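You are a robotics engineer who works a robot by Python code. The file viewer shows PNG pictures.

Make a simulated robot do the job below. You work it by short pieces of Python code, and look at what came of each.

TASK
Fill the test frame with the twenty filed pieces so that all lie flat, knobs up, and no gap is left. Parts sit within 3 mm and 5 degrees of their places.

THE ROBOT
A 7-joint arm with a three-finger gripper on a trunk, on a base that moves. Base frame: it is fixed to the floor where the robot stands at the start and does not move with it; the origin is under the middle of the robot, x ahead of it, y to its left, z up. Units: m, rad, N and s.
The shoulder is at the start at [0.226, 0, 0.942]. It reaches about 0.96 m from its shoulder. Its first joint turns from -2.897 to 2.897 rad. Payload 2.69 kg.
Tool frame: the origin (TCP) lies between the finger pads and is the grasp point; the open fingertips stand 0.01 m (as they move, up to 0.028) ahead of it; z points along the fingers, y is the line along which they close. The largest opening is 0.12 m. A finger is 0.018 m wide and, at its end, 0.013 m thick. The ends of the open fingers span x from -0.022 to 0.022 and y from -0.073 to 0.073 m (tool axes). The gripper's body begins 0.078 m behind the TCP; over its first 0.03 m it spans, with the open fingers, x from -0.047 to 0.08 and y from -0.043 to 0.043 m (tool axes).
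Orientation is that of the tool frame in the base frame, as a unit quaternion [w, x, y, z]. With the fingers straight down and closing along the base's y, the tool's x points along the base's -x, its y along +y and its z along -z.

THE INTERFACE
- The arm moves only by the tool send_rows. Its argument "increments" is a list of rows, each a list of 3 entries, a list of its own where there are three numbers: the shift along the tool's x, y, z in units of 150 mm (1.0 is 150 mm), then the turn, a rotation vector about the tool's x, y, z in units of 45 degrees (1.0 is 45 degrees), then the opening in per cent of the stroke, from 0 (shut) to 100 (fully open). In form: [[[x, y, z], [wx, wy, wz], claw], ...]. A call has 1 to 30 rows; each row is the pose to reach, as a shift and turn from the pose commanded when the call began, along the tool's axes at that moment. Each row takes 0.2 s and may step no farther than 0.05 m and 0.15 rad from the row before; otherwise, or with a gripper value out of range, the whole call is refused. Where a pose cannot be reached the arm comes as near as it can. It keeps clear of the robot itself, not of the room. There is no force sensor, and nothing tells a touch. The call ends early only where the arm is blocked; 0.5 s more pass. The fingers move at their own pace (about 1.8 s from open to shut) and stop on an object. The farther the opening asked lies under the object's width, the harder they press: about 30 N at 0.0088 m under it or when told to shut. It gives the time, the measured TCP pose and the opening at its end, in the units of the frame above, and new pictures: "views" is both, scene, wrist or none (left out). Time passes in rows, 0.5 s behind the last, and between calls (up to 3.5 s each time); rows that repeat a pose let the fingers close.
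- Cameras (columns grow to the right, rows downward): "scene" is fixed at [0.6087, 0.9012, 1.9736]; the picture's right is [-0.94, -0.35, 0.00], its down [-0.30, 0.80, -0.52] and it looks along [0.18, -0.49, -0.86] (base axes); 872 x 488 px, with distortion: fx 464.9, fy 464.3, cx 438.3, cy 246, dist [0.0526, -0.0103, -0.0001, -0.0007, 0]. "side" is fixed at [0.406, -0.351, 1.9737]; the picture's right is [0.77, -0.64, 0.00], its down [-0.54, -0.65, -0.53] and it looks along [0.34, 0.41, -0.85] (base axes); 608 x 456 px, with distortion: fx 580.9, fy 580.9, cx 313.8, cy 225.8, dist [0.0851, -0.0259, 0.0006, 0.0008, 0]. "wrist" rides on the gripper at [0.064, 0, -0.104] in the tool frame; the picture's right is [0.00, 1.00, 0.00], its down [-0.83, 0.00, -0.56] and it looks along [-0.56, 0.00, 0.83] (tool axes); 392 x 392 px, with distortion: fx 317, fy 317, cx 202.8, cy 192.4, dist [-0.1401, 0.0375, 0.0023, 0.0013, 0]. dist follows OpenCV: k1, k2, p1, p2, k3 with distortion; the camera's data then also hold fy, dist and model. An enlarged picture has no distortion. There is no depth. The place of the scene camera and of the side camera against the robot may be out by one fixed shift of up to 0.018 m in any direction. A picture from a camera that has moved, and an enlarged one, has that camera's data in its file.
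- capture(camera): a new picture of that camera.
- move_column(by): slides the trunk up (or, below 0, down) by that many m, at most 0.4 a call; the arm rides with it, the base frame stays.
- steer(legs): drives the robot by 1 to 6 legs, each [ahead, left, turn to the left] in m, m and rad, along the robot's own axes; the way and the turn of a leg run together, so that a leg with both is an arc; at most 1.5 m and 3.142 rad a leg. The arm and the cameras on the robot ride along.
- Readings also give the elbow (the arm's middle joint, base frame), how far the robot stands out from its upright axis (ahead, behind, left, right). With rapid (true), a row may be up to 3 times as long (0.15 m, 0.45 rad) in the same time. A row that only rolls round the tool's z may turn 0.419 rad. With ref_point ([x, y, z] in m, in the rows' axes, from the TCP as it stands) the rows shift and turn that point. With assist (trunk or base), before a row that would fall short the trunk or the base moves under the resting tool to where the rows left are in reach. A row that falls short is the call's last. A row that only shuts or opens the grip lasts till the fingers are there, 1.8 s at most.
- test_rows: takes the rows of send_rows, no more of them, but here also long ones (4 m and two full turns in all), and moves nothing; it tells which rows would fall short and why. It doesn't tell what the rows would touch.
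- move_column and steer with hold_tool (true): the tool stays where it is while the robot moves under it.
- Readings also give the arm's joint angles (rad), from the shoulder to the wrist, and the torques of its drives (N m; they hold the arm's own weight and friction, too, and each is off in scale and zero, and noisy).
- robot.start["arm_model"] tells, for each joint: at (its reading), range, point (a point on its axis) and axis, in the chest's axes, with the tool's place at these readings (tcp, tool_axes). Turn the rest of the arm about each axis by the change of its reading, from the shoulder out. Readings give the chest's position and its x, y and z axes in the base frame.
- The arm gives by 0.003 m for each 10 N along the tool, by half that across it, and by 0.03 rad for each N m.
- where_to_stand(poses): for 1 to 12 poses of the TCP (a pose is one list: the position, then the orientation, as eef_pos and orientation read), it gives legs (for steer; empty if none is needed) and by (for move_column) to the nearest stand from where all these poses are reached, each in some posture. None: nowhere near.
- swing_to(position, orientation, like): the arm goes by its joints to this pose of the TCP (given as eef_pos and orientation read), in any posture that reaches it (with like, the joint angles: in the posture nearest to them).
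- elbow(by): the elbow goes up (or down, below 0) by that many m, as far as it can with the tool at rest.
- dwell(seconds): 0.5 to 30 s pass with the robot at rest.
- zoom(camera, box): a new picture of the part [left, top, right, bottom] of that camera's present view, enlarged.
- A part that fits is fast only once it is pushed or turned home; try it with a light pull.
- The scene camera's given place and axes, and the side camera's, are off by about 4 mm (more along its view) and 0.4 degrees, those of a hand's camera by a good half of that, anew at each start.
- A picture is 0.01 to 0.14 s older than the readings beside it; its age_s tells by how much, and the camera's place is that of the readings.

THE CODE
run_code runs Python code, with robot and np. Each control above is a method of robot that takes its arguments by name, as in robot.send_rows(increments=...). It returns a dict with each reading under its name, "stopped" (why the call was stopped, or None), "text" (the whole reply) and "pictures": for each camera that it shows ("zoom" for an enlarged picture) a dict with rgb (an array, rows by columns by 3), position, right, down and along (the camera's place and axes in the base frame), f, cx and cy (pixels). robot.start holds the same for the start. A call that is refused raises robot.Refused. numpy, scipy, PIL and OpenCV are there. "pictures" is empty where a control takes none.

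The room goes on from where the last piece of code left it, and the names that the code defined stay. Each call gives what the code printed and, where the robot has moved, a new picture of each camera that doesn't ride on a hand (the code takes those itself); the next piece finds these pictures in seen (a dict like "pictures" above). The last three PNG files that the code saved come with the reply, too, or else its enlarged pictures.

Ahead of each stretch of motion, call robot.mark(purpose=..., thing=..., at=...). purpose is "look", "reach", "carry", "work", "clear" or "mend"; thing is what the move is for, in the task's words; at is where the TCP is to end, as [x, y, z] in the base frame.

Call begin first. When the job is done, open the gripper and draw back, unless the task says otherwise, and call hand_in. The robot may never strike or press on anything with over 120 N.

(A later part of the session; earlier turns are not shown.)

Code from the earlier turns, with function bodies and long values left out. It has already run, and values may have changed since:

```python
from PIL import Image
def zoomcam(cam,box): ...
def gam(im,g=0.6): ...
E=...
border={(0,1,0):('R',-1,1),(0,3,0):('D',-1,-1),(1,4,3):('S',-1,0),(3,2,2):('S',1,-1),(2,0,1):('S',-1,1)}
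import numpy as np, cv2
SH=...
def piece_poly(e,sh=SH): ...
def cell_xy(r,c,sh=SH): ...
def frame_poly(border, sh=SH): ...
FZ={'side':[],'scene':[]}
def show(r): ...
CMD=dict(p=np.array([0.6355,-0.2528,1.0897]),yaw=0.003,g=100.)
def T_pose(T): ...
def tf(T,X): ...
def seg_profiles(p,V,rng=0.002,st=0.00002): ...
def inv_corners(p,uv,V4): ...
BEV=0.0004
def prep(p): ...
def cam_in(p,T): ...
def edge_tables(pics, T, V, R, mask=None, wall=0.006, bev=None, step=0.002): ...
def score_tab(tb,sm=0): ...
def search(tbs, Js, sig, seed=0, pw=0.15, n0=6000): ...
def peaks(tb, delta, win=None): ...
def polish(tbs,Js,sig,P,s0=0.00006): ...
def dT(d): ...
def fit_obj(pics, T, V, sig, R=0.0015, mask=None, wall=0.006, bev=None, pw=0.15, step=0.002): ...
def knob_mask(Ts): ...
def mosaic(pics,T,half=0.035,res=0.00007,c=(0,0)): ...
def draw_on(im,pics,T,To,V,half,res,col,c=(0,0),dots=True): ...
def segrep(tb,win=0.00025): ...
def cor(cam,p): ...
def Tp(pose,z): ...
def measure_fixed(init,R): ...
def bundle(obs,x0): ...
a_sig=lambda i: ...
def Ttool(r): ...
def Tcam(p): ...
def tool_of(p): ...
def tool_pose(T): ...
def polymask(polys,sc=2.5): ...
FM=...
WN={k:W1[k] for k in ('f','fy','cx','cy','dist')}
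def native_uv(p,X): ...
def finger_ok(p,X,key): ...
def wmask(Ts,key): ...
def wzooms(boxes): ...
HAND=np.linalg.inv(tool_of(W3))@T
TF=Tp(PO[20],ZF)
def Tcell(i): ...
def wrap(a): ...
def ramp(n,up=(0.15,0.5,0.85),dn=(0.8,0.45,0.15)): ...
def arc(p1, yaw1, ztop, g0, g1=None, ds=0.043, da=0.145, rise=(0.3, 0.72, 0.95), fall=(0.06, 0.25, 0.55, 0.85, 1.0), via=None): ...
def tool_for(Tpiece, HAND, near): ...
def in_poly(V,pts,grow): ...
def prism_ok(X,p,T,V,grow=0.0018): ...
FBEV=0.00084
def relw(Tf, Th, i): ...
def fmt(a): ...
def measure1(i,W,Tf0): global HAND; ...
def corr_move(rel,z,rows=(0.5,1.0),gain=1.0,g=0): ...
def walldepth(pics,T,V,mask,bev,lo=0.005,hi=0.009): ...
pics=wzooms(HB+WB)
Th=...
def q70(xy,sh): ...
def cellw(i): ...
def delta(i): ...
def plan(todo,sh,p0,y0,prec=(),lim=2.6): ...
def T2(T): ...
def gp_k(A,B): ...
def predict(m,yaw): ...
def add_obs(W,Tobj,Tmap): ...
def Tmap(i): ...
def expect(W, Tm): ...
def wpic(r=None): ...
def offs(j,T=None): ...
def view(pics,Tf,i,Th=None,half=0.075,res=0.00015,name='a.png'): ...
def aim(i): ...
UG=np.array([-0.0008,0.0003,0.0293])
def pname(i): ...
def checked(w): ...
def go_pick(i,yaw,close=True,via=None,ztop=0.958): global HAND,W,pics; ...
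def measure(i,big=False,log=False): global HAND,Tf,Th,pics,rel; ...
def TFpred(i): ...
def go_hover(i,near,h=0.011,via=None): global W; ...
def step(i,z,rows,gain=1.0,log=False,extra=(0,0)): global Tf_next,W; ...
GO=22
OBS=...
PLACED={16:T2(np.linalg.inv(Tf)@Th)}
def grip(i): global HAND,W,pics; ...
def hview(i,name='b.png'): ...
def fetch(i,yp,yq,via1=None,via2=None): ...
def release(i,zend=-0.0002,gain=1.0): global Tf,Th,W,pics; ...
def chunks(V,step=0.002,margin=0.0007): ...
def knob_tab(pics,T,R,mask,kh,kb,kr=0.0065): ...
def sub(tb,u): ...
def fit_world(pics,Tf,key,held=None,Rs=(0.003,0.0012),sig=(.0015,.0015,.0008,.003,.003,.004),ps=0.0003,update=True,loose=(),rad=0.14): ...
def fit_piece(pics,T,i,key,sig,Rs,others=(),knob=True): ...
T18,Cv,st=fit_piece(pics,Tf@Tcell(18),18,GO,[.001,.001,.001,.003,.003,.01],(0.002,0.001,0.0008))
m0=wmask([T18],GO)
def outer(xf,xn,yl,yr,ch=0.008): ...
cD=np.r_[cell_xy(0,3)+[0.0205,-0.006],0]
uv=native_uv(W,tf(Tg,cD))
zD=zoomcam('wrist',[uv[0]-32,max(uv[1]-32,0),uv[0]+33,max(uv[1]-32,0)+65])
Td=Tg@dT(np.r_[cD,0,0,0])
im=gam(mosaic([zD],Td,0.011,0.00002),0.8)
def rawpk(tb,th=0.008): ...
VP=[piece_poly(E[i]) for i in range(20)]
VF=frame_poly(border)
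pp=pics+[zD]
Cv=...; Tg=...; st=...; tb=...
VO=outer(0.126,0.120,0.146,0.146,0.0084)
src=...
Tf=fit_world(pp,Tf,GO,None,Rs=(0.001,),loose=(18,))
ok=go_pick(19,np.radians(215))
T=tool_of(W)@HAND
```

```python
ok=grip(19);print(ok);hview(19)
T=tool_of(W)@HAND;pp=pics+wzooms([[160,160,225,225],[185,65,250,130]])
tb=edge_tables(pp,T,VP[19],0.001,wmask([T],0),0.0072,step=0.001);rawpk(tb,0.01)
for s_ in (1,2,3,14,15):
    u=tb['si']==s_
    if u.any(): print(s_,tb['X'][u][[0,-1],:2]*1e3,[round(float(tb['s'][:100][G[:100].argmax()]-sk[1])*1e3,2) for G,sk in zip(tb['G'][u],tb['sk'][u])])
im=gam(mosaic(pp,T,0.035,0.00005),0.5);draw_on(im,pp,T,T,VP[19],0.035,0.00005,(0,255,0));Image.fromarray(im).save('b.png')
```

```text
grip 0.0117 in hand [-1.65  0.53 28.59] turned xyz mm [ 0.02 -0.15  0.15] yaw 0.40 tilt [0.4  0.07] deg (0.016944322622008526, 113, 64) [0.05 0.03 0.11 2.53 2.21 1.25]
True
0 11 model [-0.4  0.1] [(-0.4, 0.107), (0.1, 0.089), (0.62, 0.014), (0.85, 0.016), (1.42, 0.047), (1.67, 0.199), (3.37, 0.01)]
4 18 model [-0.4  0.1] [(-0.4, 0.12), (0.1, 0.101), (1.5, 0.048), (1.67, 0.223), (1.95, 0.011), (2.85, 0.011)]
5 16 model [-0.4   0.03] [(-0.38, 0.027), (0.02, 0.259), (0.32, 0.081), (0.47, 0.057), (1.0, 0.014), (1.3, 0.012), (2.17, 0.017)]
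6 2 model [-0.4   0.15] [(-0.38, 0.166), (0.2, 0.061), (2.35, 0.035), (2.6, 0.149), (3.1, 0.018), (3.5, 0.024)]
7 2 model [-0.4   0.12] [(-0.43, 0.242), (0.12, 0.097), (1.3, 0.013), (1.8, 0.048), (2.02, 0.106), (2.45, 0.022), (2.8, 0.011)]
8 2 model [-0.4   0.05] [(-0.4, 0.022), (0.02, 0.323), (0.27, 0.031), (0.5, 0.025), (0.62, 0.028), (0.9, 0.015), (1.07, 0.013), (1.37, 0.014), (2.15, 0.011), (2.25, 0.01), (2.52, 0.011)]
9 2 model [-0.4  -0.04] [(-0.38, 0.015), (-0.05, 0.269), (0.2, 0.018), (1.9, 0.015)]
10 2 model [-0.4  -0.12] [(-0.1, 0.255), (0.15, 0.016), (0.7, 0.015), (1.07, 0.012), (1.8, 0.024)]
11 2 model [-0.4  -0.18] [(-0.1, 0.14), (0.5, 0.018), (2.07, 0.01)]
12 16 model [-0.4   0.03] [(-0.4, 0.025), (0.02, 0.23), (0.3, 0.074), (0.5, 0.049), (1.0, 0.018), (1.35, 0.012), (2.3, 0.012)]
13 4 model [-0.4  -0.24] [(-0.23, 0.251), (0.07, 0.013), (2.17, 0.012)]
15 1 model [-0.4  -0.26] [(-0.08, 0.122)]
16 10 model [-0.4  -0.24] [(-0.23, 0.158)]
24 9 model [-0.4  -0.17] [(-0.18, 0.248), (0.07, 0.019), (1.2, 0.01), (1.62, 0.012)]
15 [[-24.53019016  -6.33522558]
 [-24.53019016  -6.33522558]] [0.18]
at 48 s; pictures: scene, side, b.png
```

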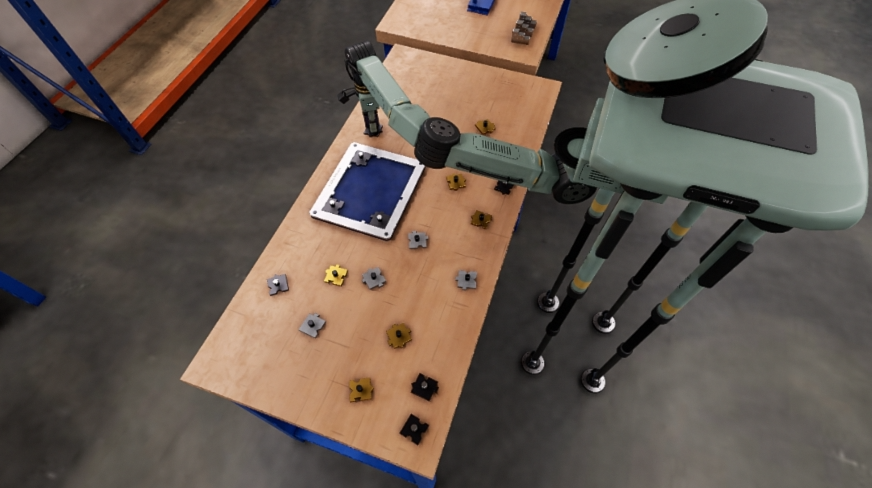

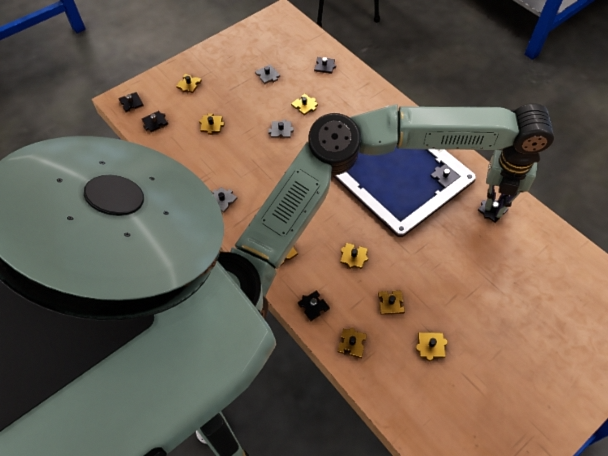

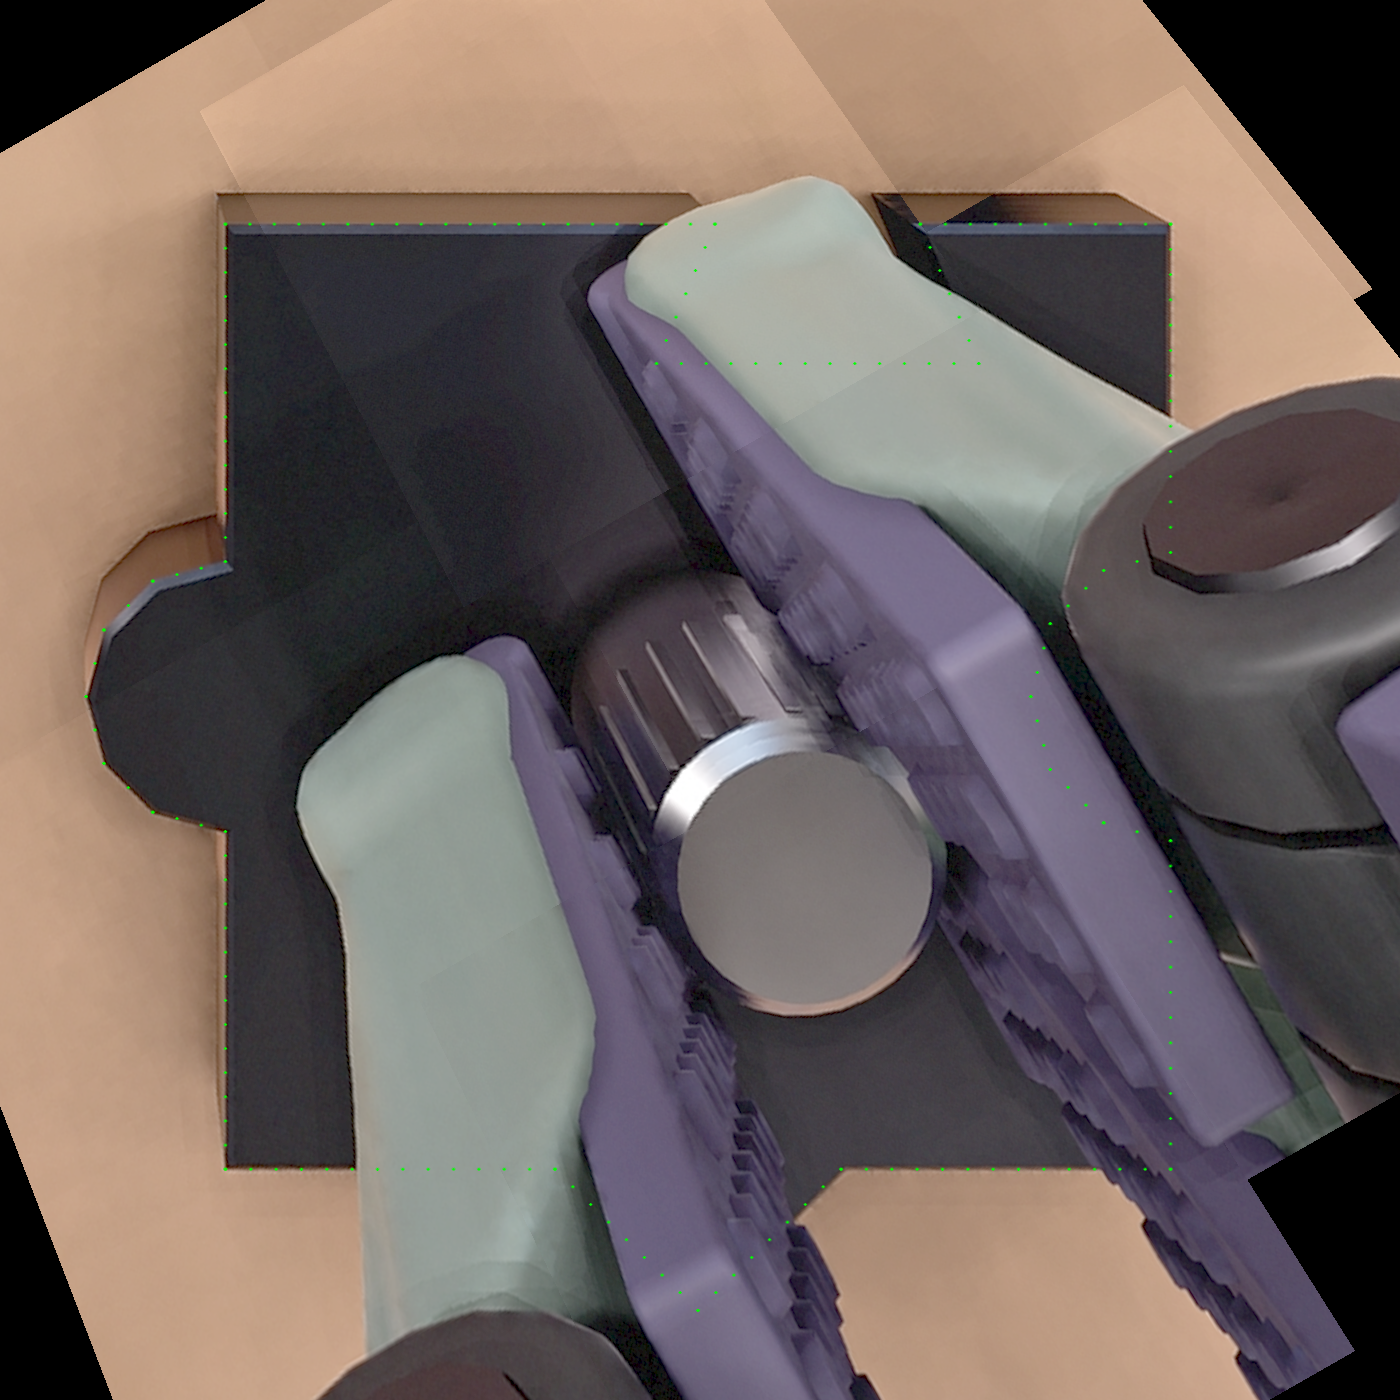

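```python
SH.update(vw=0.00755,vh=0.0075);VP=[piece_poly(E[i]) for i in range(20)];UG[:2]=[-0.0017,0.0005]
go_hover(19,np.radians(210));view(pics,Tf,19,Th)
```

```text
{'time_s': 50.7, 'eef_pos': [1.1597, 0.1199, 0.9327], 'orientation': [0.001, 0.966, 0.258, -0.002], 'grip_width': 0.0117, 'joint angles': [-0.754, 1.908, 1.663, 1.257, 1.22, 1.592, -1.009], 'elbow': [0.8264, 0.2565, 1.1508], 'robot x, y, heading': [0.3311, 0.0525, 0.001], 'chest position': [0.4546, 0.0519, 1.0331], 'stands out': [0.913, 0.306, 0.306, 0.306], 'stopped': None}
  hand change xyz mm [-0.03 -0.04  0.04] yaw 1.00 tilt [ 0.03 -0.03] deg (0.017807125273399546, 106, 64)
  world [1.50e-02 2.19e+02 1.19e+02] sd mm [0.02 0.1  0.13] frame pts 67 
  map error [-2.97  1.15  2.27] -0.33 expected [-2.75 -0.23 -0.79] -0.31
  rel xyz mm [ 0.16 -1.37  7.99] yaw 1.02 tilt [0.05 0.2 ] deg aim [-0.05  0.  ] torques [-0.62, 16.15, -9.86, -2.83, 0.11, -0.03, -0.01]
at 51 s; pictures: scene, side, a.png
```

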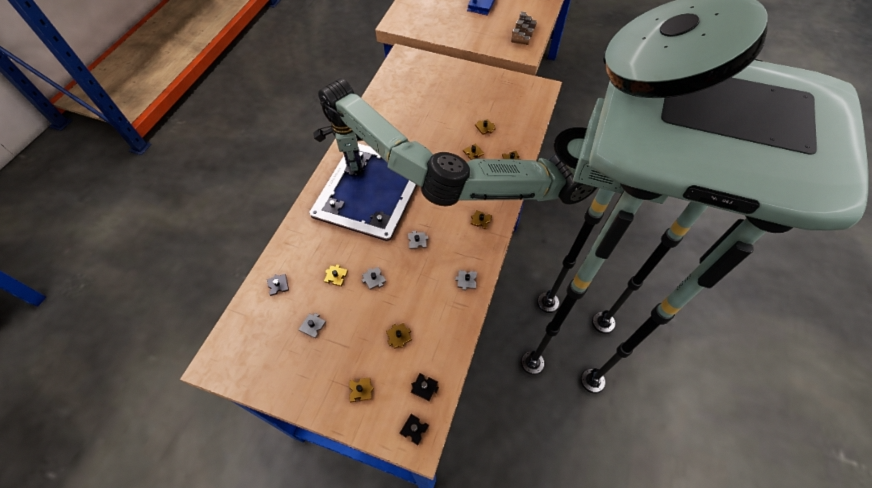

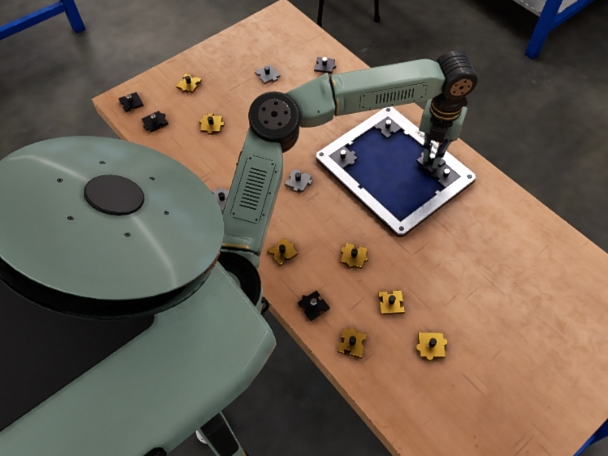

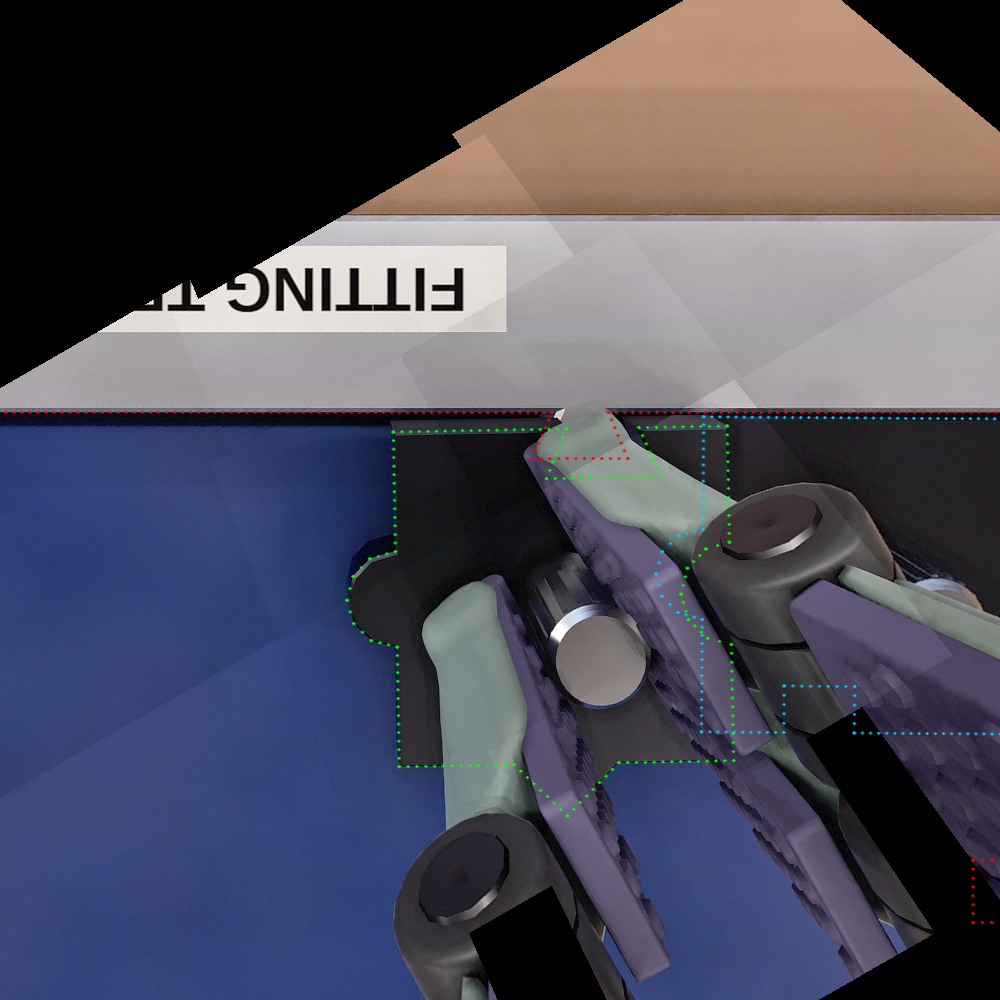

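```python
print(CMD)
Tcf=np.linalg.inv(tool_of(W))@Tf
r=robot.dwell(seconds=0.5);last=r;show(r);W=wpic();Tf_next=tool_of(W)@Tcf
measure(19,big=True);view(pics,Tf,19,Th,half=0.1,res=0.0002)
```

```text
{'p': array([1.15952912, 0.11955221, 0.93547752]), 'yaw': 3.6589934380679425, 'g': 0.0}
{'time_s': 51.2, 'eef_pos': [1.1596, 0.12, 0.9328], 'orientation': [0.001, 0.966, 0.258, -0.002], 'grip_width': 0.0117, 'joint angles': [-0.754, 1.908, 1.662, 1.257, 1.22, 1.592, -1.009], 'elbow': [0.8264, 0.2565, 1.1508], 'robot x, y, heading': [0.3311, 0.0525, 0.001], 'chest position': [0.4546, 0.0519, 1.0331], 'stands out': [0.913, 0.306, 0.306, 0.306], 'stopped': None}
  hand change xyz mm [ 0.   -0.    0.01] yaw 0.00 tilt [ 0.01 -0.  ] deg (0.01799776800467384, 105, 64)
  world [1.50e-02 2.19e+02 1.19e+02] sd mm [0.02 0.1  0.13] frame pts 67 
  rel xyz mm [ 0.04 -1.23  8.16] yaw 1.00 tilt [0.08 0.21] deg aim [-0.05  0.  ] torques [0.1, 15.66, -9.36, -2.91, 0.05, 0.06, -0.06]
at 51 s; pictures: scene, side, a.png
```

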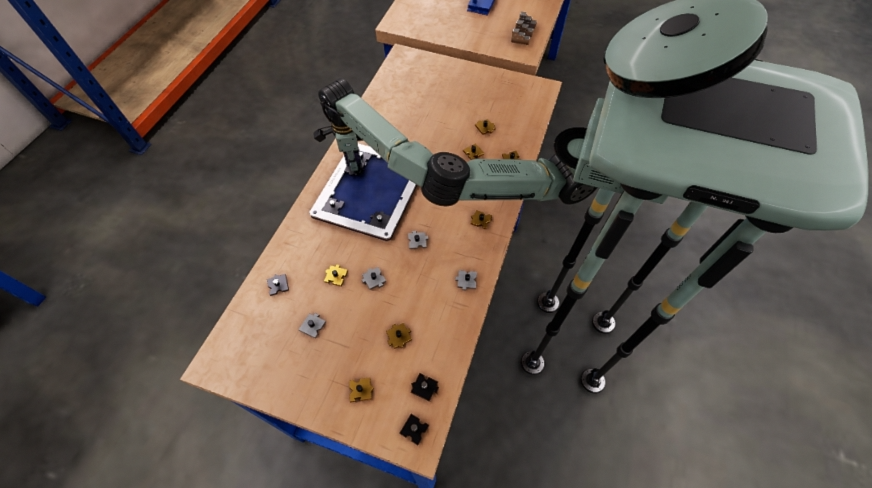

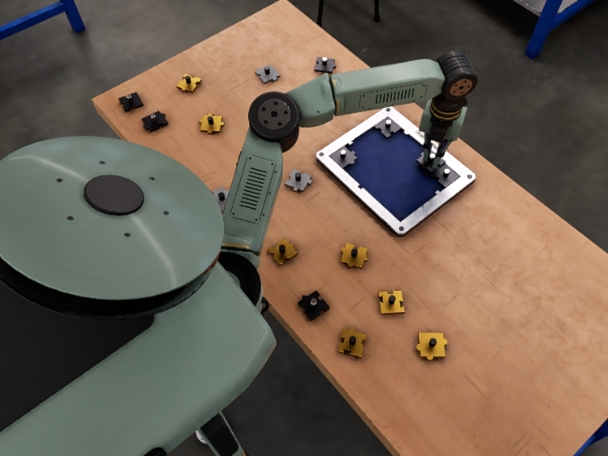

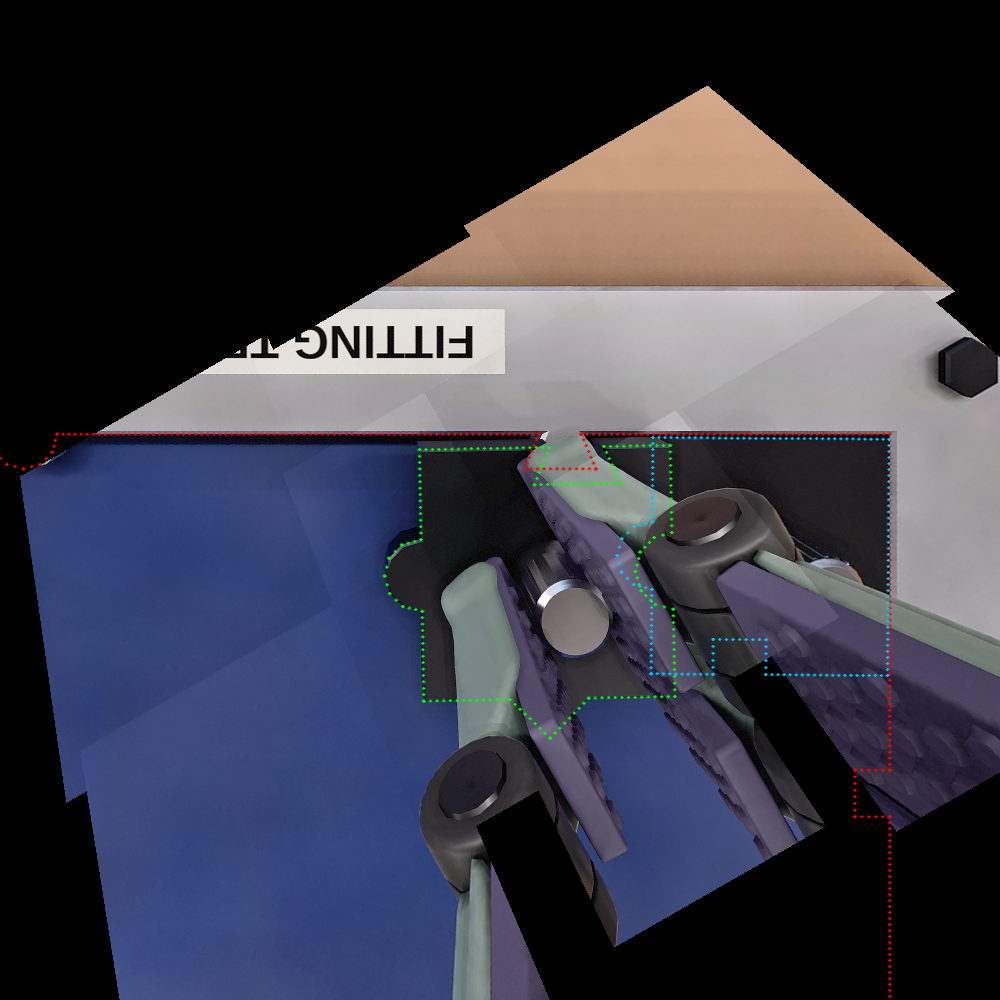

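```python
OBS.pop()
step(19,0.0013,(-0.03,0.1,0.6,1.0));view(pics,Tf,19,Th,half=0.1,res=0.0002);show(last);print(CMD)
```

```text
hand change xyz mm [ 0.   -0.01  0.  ] yaw 0.01 tilt [-0.01 -0.03] deg (0.01904242248523531, 105, 64)
  world [1.60e-02 2.27e+02 1.22e+02] sd mm [0.02 0.1  0.13] frame pts 68 18:k6[0.02, -0.19, -0.4]
  rel xyz mm [-0.2  -0.42  1.73] yaw -0.08 tilt [-0.06  0.01] deg aim [-0.05  0.  ] torques [-2.12, 15.35, -8.98, -3.08, 0.39, 0.31, -0.03]
  asked [-0.1   1.23 -6.86] got [-0.24  0.81 -6.43]
{'time_s': 52.4, 'eef_pos': [1.1592, 0.1212, 0.9263], 'orientation': [0.002, 0.969, 0.247, -0.001], 'grip_width': 0.0117, 'joint angles': [-0.761, 1.899, 1.665, 1.267, 1.227, 1.581, -0.991], 'elbow': [0.8247, 0.2648, 1.148], 'robot x, y, heading': [0.3311, 0.0525, 0.001], 'chest position': [0.4546, 0.0517, 1.0331], 'stands out': [0.913, 0.306, 0.306, 0.306], 'stopped': None}
{'p': array([1.15943323, 0.12078488, 0.92861706]), 'yaw': 3.64160151140182, 'g': 0.0}
at 52 s; pictures: scene, side, a.png
```

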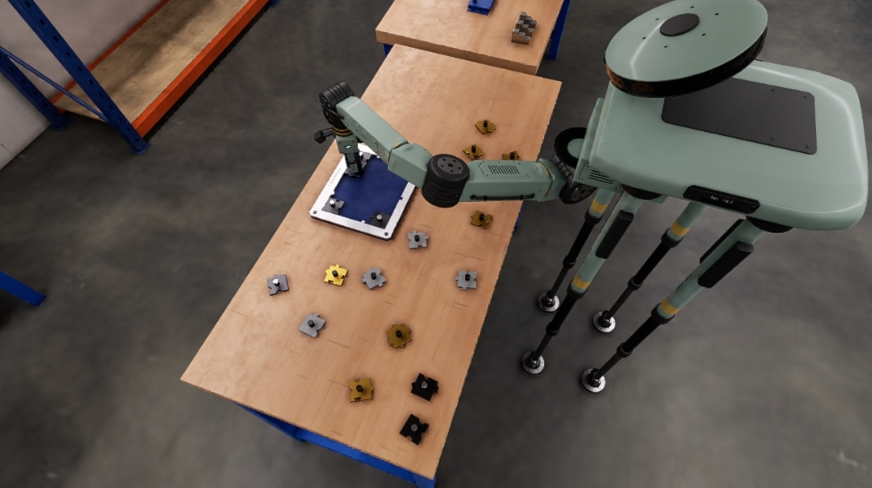

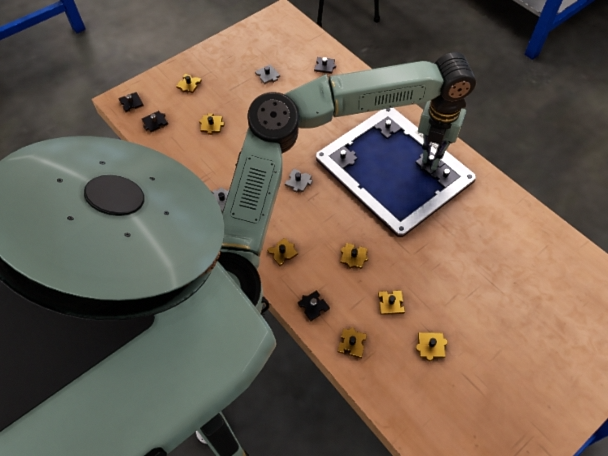

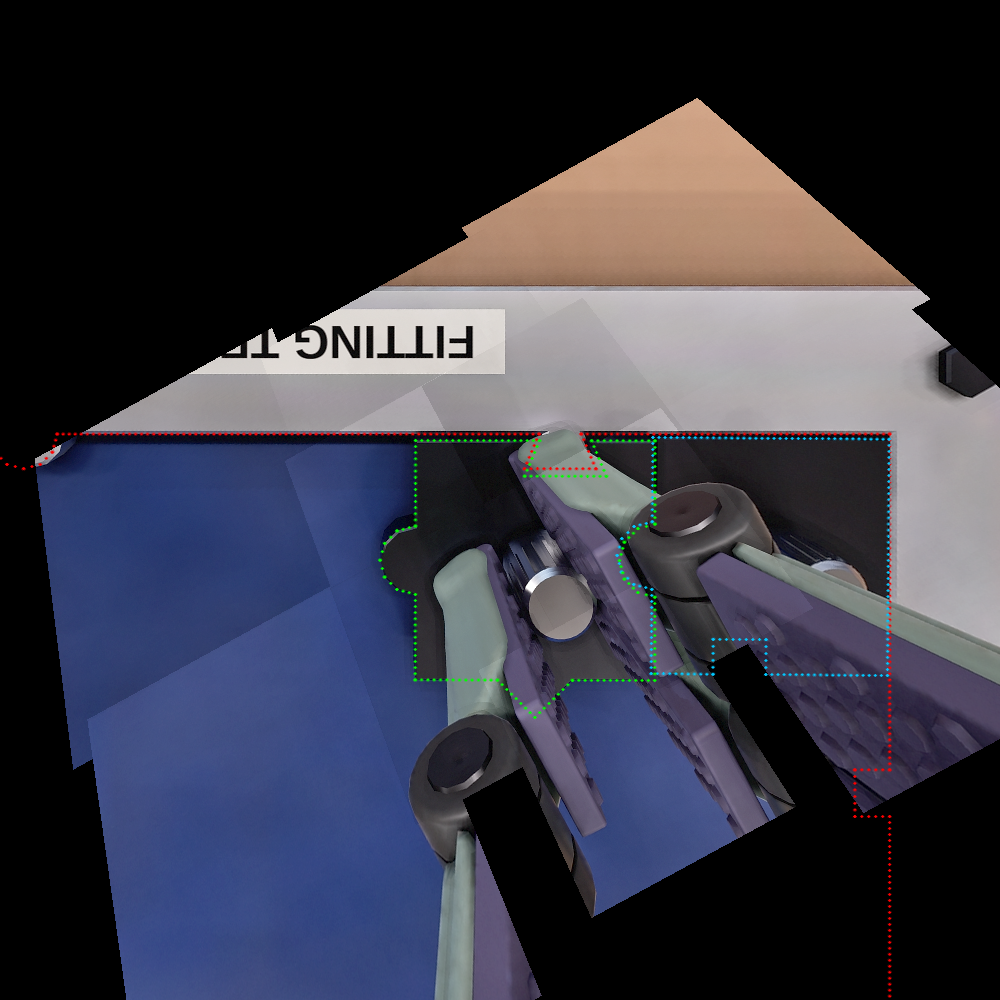

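```python
m0=wmask([Th,Tf@PLACED[18]],0);mm=lambda X,N,p:m0(X,N,p)&prism_ok(X,p,Th,VP[19])
rawpk(edge_tables(pics,Tf,VF,0.002,mm,0.0,FBEV),0.015)
VL=np.array([[0.1215,-0.042],[0.1215,0.042],[0.1085,0.042],[0.1085,-0.042]])
print('label');rawpk(edge_tables(pics,Tf,VL,0.002,mm,0.0,0.0),0.01)
for cam in ('side','scene'):
    print(cam);rawpk(edge_tables([cor(cam,p) for p in FZ[cam]],TF,VL,0.002,None,0.0,0.0),0.008)
Tq=Tf@dT(np.array([0.085,-0.115,0,0,0,0]))
im=gam(mosaic(pics,Tq,0.03,0.00006),0.8);draw_on(im,pics,Tq,Tf@dT(np.array([0,0,BEV-FBEV,0,0,0])),VF,0.03,0.00006,(255,0,0));Image.fromarray(im).save('a.png')
```

```text
21 30 model [-0.84 -0.2 ] [(-0.83, 0.226), (-0.2, 0.327), (1.82, 0.093)]
25 22 model [-0.84 -0.2 ] [(-0.83, 0.324), (-0.23, 0.264), (0.52, 0.04), (1.05, 0.023)]
26 15 model [-0.84  0.66] [(-0.83, 0.081), (0.62, 0.319)]
label
0 13 model [0. 0.] [(-0.05, 0.187), (0.25, 0.013)]
2 28 model [0. 0.] [(-2.98, 0.028), (-2.85, 0.019), (-0.0, 0.26)]
3 6 model [0. 0.] [(0.75, 0.194)]
side
0 41 model [0. 0.] [(-2.83, 0.073), (0.15, 0.058), (2.52, 0.009), (2.8, 0.01)]
1 6 model [0. 0.] [(0.3, 0.061)]
2 41 model [0. 0.] [(-2.85, 0.063), (-0.2, 0.053)]
3 6 model [0. 0.] [(-0.38, 0.067)]
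scene
0 41 model [0. 0.] [(-2.8, 0.024), (2.27, 0.011), (2.9, 0.021)]
1 6 model [0. 0.] [(-0.18, 0.009)]
2 41 model [0. 0.] [(-2.83, 0.038)]
3 6 model [0. 0.] []
at 52 s; pictures: a.png
```

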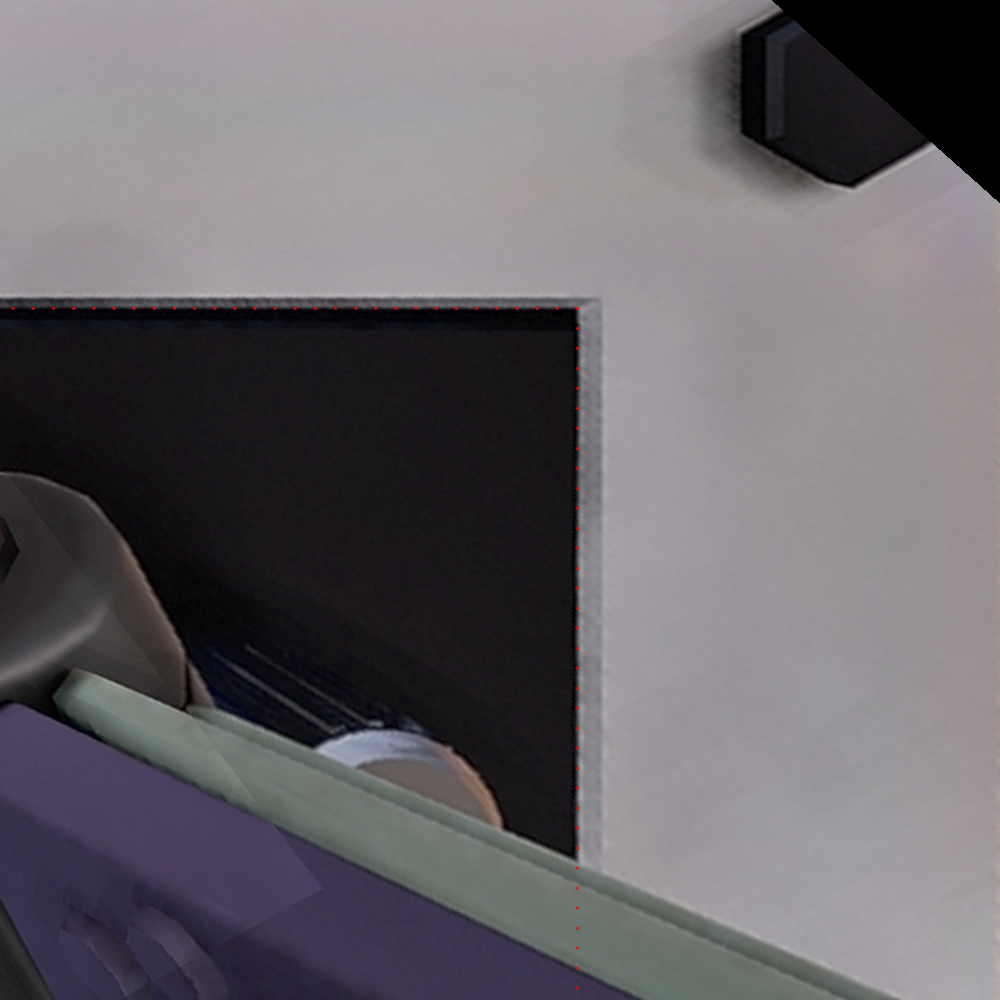

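```python
def rigid_fit(pics,Tf,mm,sig,piv,parts,R=0.0012):
    for it in range(2):
        T0=Tf@dT(np.r_[piv,0,0,0]);tbs=[]
        for V_,bv in parts:
            t=edge_tables(pics,Tf,V_,R,mm,0.0,bv)
            if V_ is VO: t=sub(t,t['si']%2==0)
            tbs.append(t)
        Js=[np.c_[t['J'][:,:3],np.cross(t['X']-piv,t['J'][:,:3])] for t in tbs]
        P,v=search(tbs,Js,sig);P,Cv,st=polish(tbs,Js,sig,P);Tf=T0@dT(P)@np.linalg.inv(T0)@Tf
    return Tf,Cv,st,v
def tilt_in_tool(T): return np.degrees((np.linalg.inv(tool_of(W))@T)[:2,2]).round(2)
print('now',tilt_in_tool(Tf),'piece',tilt_in_tool(Th))
T2_,Cv,st,v=rigid_fit(pics,Tf,mm,[.001,.001,.001,.01,.01,.004],np.r_[cell_xy(0,3),0],[(VF,FBEV),(VO,FBEV),(VL,0.0)],R=0.002)
print(tilt_in_tool(T2_),fmt(relw(T2_,Th,19)),st,(np.sqrt(np.diag(Cv))*1e3).round(2))
for V_,bv in [(VF,FBEV),(VO,FBEV),(VL,0.0)]: rawpk(edge_tables(pics,T2_,V_,0.001,mm,0.0,bv),0.03)
t=edge_tables(pics,T2_,VO,0.001,mm,0.0,FBEV);u=t['si']==0;pk=peaks(t,np.zeros(len(t['X'])),win=0.0003)
print((t['X'][u,1]*1e3).round(0)[::3],(pk[0][0][u]*1e3).round(2)[::3],(pk[1][0][u]*1e3).round(2)[::3])
t=edge_tables(pics,T2_,VF,0.001,mm,0.0,FBEV);u=t['si']>=21;pk=peaks(t,np.zeros(len(t['X'])),win=0.0003)
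print((t['X'][u,1]*1e3).round(0)[::3],(pk[0][0][u]*1e3).round(2)[::3],(pk[1][0][u]*1e3).round(2)[::3])
print(WN,[(p['f'],p['cx'],p['cy']) for p in pics])
```

```text
now [-0.28  0.45] piece [-0.24  0.4 ]
[-0.33  0.38] xyz mm [-0.19 -0.42  1.8 ] yaw -0.09 tilt [-0.02  0.09] deg (0.015763640768178766, 295, 187) [0.02 0.1  0.12 1.36 2.53 0.37]
21 31 model [-0.84 -0.21] [(-0.83, 0.227), (-0.2, 0.327), (1.82, 0.092)]
25 22 model [-0.84 -0.21] [(-0.83, 0.324), (-0.2, 0.264), (0.52, 0.04)]
26 15 model [-0.84  0.66] [(-0.83, 0.081), (0.62, 0.32)]
0 49 model [-0.84  0.02] [(-0.85, 0.186), (0.02, 0.309), (0.3, 0.098)]
6 25 model [-0.84 -0.82] [(-0.83, 0.09)]
0 14 model [0. 0.] [(-0.05, 0.186)]
2 28 model [0. 0.] [(-0.0, 0.26)]
3 6 model [0. 0.] [(0.75, 0.195)]
[-118. -112. -106. -100.  -94.  -88.  -82.  -76.  -70.  -64.  -58.  -52.
  -46.  -40.  -34.  -28.  -22.] [-0.   -0.01 -0.01 -0.01 -0.01 -0.   -0.01 -0.   -0.01 -0.01 -0.01 -0.01
 -0.01 -0.02 -0.02 -0.01 -0.01] [0.02 0.02 0.01 0.02 0.01 0.   0.01 0.02 0.02 0.02 0.02 0.02 0.01 0.01
 0.   0.01 0.  ]
[  38.   32.   26.   20.   14.    8.    2.   -4.  -10.  -16.  -22.  -80.
  -86.  -92.  -98. -104. -111. -117. -120. -120. -120. -120. -120.] [ 0.   -0.    0.    0.    0.    0.    0.01  0.01  0.01  0.01  0.02  0.02
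  0.02  0.01  0.01  0.01  0.01  0.01  0.03  0.03  0.02  0.    0.03] [-0.01 -0.02 -0.01 -0.01 -0.01 -0.01 -0.01  0.    0.   -0.   -0.   -0.03
 -0.01 -0.01 -0.    0.    0.    0.01 -0.08 -0.03  0.01 -0.03 -0.02]
{'f': 317.0, 'fy': 317.0, 'cx': 202.8, 'cy': 192.4, 'dist': array([-0.1401,  0.0375,  0.0023,  0.0013,  0.    ])} [(1303.0, 366.6, 575.0), (1306.9, 37.1, 575.6), (1352.0, 382.3, 315.8), (1357.5, 33.7, 315.9), (783.0, 561.5, 534.6), (839.9, 217.4, 544.8), (798.5, -136.1, 538.0), (833.6, 571.4, 197.0), (853.3, -146.5, 196.8), (1541.6, 209.7, 85.0)]
at 52 s; pictures: none, as the robot has not moved
```

```python
release(19,gain=0.0);view(pics,Tf,19,None,half=0.07,res=0.00012);show(last);print(last['joint torques'],CMD)
m0=wmask([Tf@PLACED[19],Tf@PLACED[18]],GO);rawpk(edge_tables(pics,Tf,VL,0.001,m0,0.0,0.0),0.03)
```

```text
world [2.90e-02 3.13e+02 1.76e+02] sd mm [0.02 0.11 0.1 ] frame pts 76 19:k32e27[0.04, -0.1, -0.1]
  free xyz mm [-0.12 -0.22 -0.59] yaw -1.26 tilt [ 0.18 -0.4 ] deg (0.01843343584185343, 124, 75)
{'time_s': 53.1, 'eef_pos': [1.1583, 0.123, 0.9248], 'orientation': [0.002, 0.969, 0.247, -0.001], 'grip_width': 0.0269, 'joint angles': [-0.763, 1.895, 1.665, 1.271, 1.229, 1.578, -0.991], 'elbow': [0.8276, 0.2622, 1.1474], 'robot x, y, heading': [0.3311, 0.0525, 0.001], 'chest position': [0.4545, 0.0519, 1.0331], 'stands out': [0.912, 0.306, 0.306, 0.306], 'stopped': None}
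[-0.02, 15.49, -8.95, -3.28, 0.06, 0.1, -0.12] {'p': array([1.15943323, 0.12078488, 0.92668441]), 'yaw': 3.64160151140182, 'g': 22.0}
0 14 model [0. 0.] [(-0.03, 0.185)]
2 29 model [0. 0.] [(-0.0, 0.257)]
3 6 model [0. 0.] [(0.85, 0.193)]
at 53 s; pictures: scene, side, a.png
```

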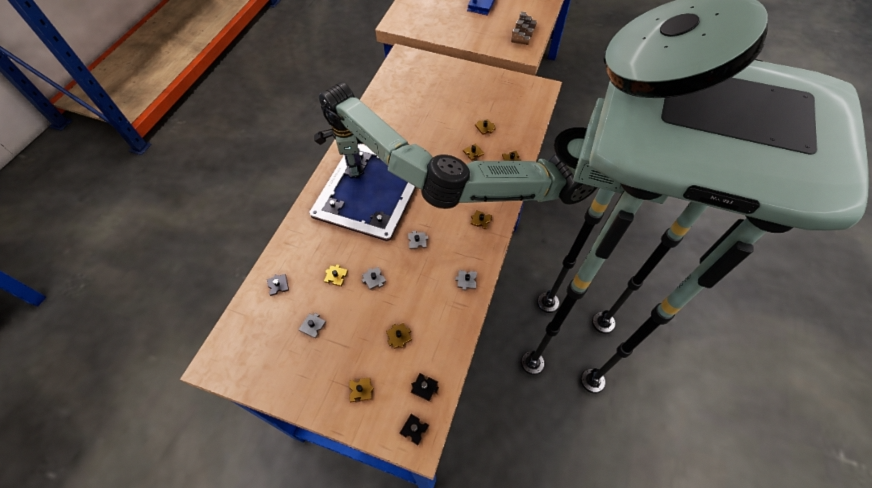

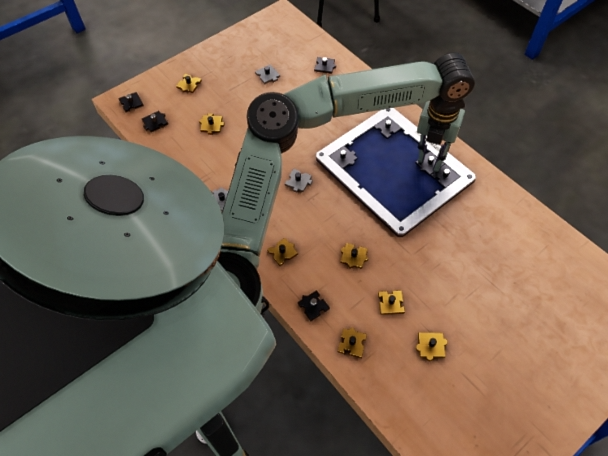

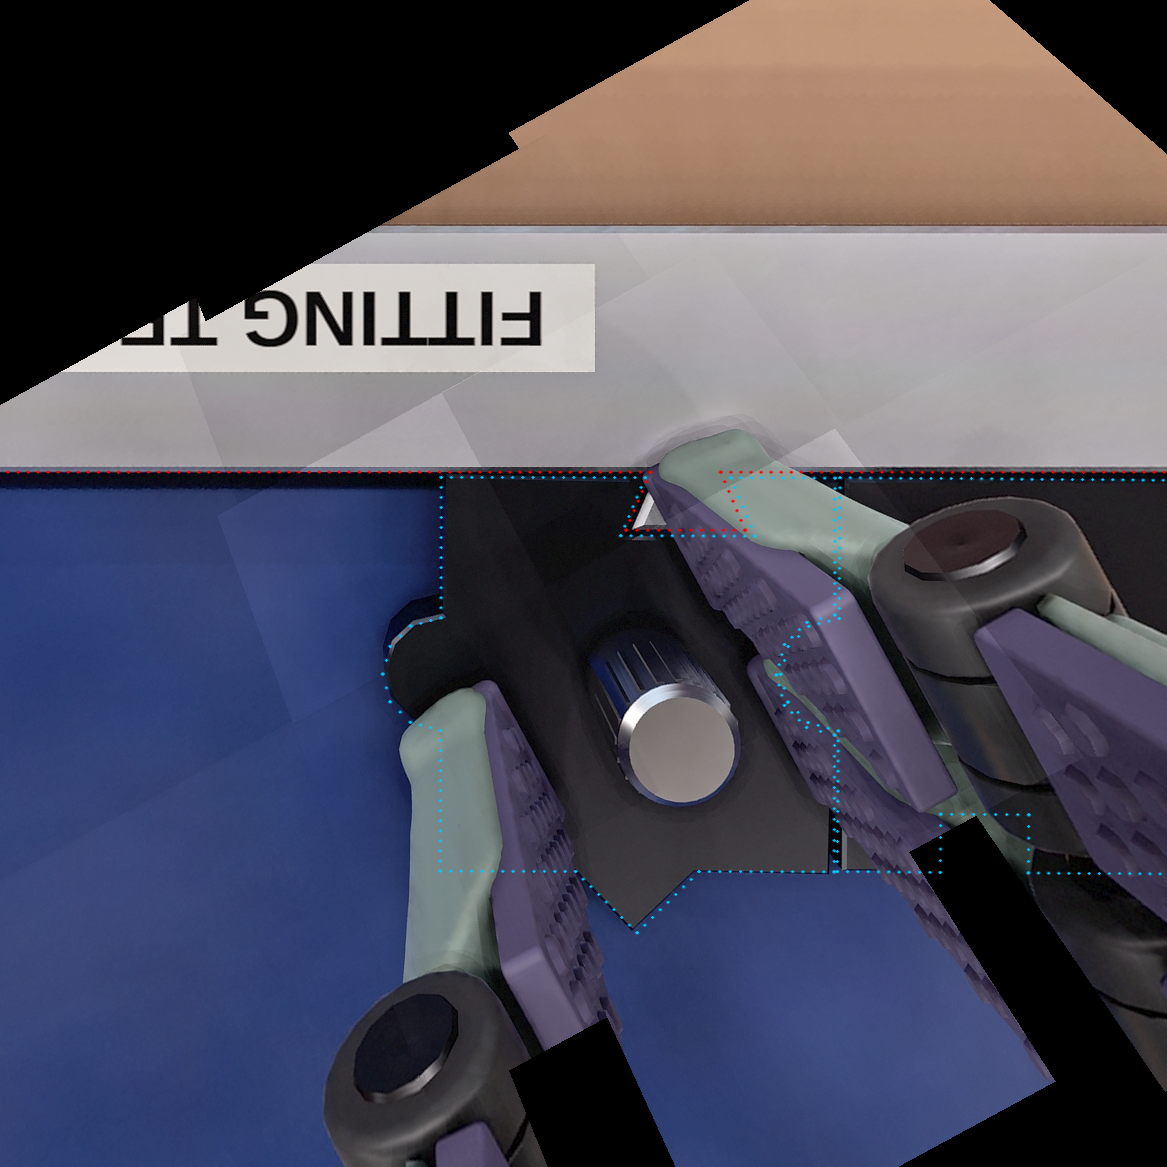

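```python
def wz_at(X,s=65):
    u,v=native_uv(W,X);l=min(max(u-s/2,0),392-s);t=min(max(v-s/2,0),392-s);return zoomcam('wrist',[l,t,l+s,t+s])
ex=[wz_at(tf(Tf,np.array(x))) for x in ([0.092,0.047,0],[0.092,-0.048,0],[0.085,-0.12,0],[0.05,-0.072,0],[0.072,-0.022,0],[0.045,-0.048,0],[0.11,-0.146,0],[0.115,-0.042,0])]
pp=pics+ex;STORE={'19free':(pp,Tf.copy(),dict(PLACED))}
T19,Cv,st=fit_piece(pp,Tf@PLACED[19],19,GO,[.0005,.0005,.0008,.003,.003,.02],(0.0012,0.0008));print(fmt(relw(Tf,T19,19)),st)
m0=wmask([T19,Tf@PLACED[18]],GO);FMsave=FM[22].copy()
m1=lambda X,N,p:knob_mask([T19])(X,N,p)&finger_ok(p,X,GO)
print('frame');rawpk(edge_tables(pp,Tf,VF,0.0012,m1,0.0,FBEV,step=0.001),0.03)
print('piece');rawpk(edge_tables(pp,T19,VP[19],0.0008,m1,0.0,BEV,step=0.001),0.015)
ims=[]
for c in ([0.092,0.049,0],[0.092,-0.049,0],[0.05,-0.072,0]):
    Tq=Tf@dT(np.r_[c,0,0,0]);im=gam(mosaic(ex,Tq,0.007,0.00002),0.6);draw_on(im,pp,Tq,Tf@dT(np.array([0,0,BEV-FBEV,0,0,0])),VF,0.007,0.00002,(255,0,0));draw_on(im,pp,Tq,T19,VP[19],0.007,0.00002,(0,255,0));ims.append(im)
Image.fromarray(np.hstack(ims)).save('a.png')
```

```text
xyz mm [-0.17 -0.25 -0.55] yaw -1.32 tilt [ 0.05 -0.15] deg (0.018956955321290585, 126, 74)
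frame
21 86 model [-0.84 -0.2 ] [(-0.83, 0.258), (-0.2, 0.294), (1.82, 0.066)]
22 3 model [-0.84  0.28] [(-1.45, 0.216), (-1.25, 0.033), (-1.13, 0.032), (-0.7, 0.057), (-0.6, 0.069), (-0.38, 0.4), (-0.05, 0.035)]
23 3 model [-0.84 -0.25] [(-0.85, 0.18), (-0.55, 0.075), (-0.33, 0.151), (0.47, 0.032), (1.0, 0.046)]
25 43 model [-0.84 -0.2 ] [(-0.8, 0.313), (-0.2, 0.229), (0.62, 0.035)]
26 17 model [-0.84  0.67] [(-0.9, 0.1), (0.05, 0.04), (0.45, 0.213)]
piece
2 3 model [-0.4   0.12] [(-0.37, 0.048), (0.15, 0.035), (0.95, 0.163), (1.18, 0.06), (1.5, 0.159), (1.7, 0.02)]
3 4 model [-0.4  -0.14] [(-0.12, 0.023), (0.13, 0.033), (0.43, 0.345), (0.7, 0.08), (1.0, 0.02), (1.2, 0.024), (1.33, 0.026), (1.53, 0.184)]
4 21 model [-0.4  0.1] [(-0.4, 0.078), (-0.22, 0.019), (0.1, 0.071), (0.45, 0.047), (0.73, 0.056), (1.1, 0.13)]
5 16 model [-0.4   0.03] [(0.05, 0.035), (0.4, 0.017), (0.6, 0.022)]
6 2 model [-0.4   0.15] [(-0.37, 0.197), (0.2, 0.209)]
7 2 model [-0.4   0.12] [(-0.4, 0.244), (-0.07, 0.016), (0.15, 0.268)]
8 2 model [-0.4   0.05] [(-0.4, 0.064), (0.05, 0.068)]
9 2 model [-0.4  -0.03] [(-0.4, 0.026), (-0.02, 0.052)]
10 1 model [-0.4  -0.12] [(-0.35, 0.016), (-0.1, 0.068)]
14 4 model [-0.4  -0.11] [(-0.4, 0.114), (-0.12, 0.093)]
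15 9 model [-0.4  -0.26] [(-0.45, 0.078), (-0.25, 0.069)]
16 15 model [-0.4  -0.24] [(-0.42, 0.093), (-0.22, 0.098)]
17 3 model [-0.4  -0.18] [(-0.37, 0.145), (-0.15, 0.056), (1.33, 0.252)]
at 53 s; pictures: none, as the robot has not moved
```

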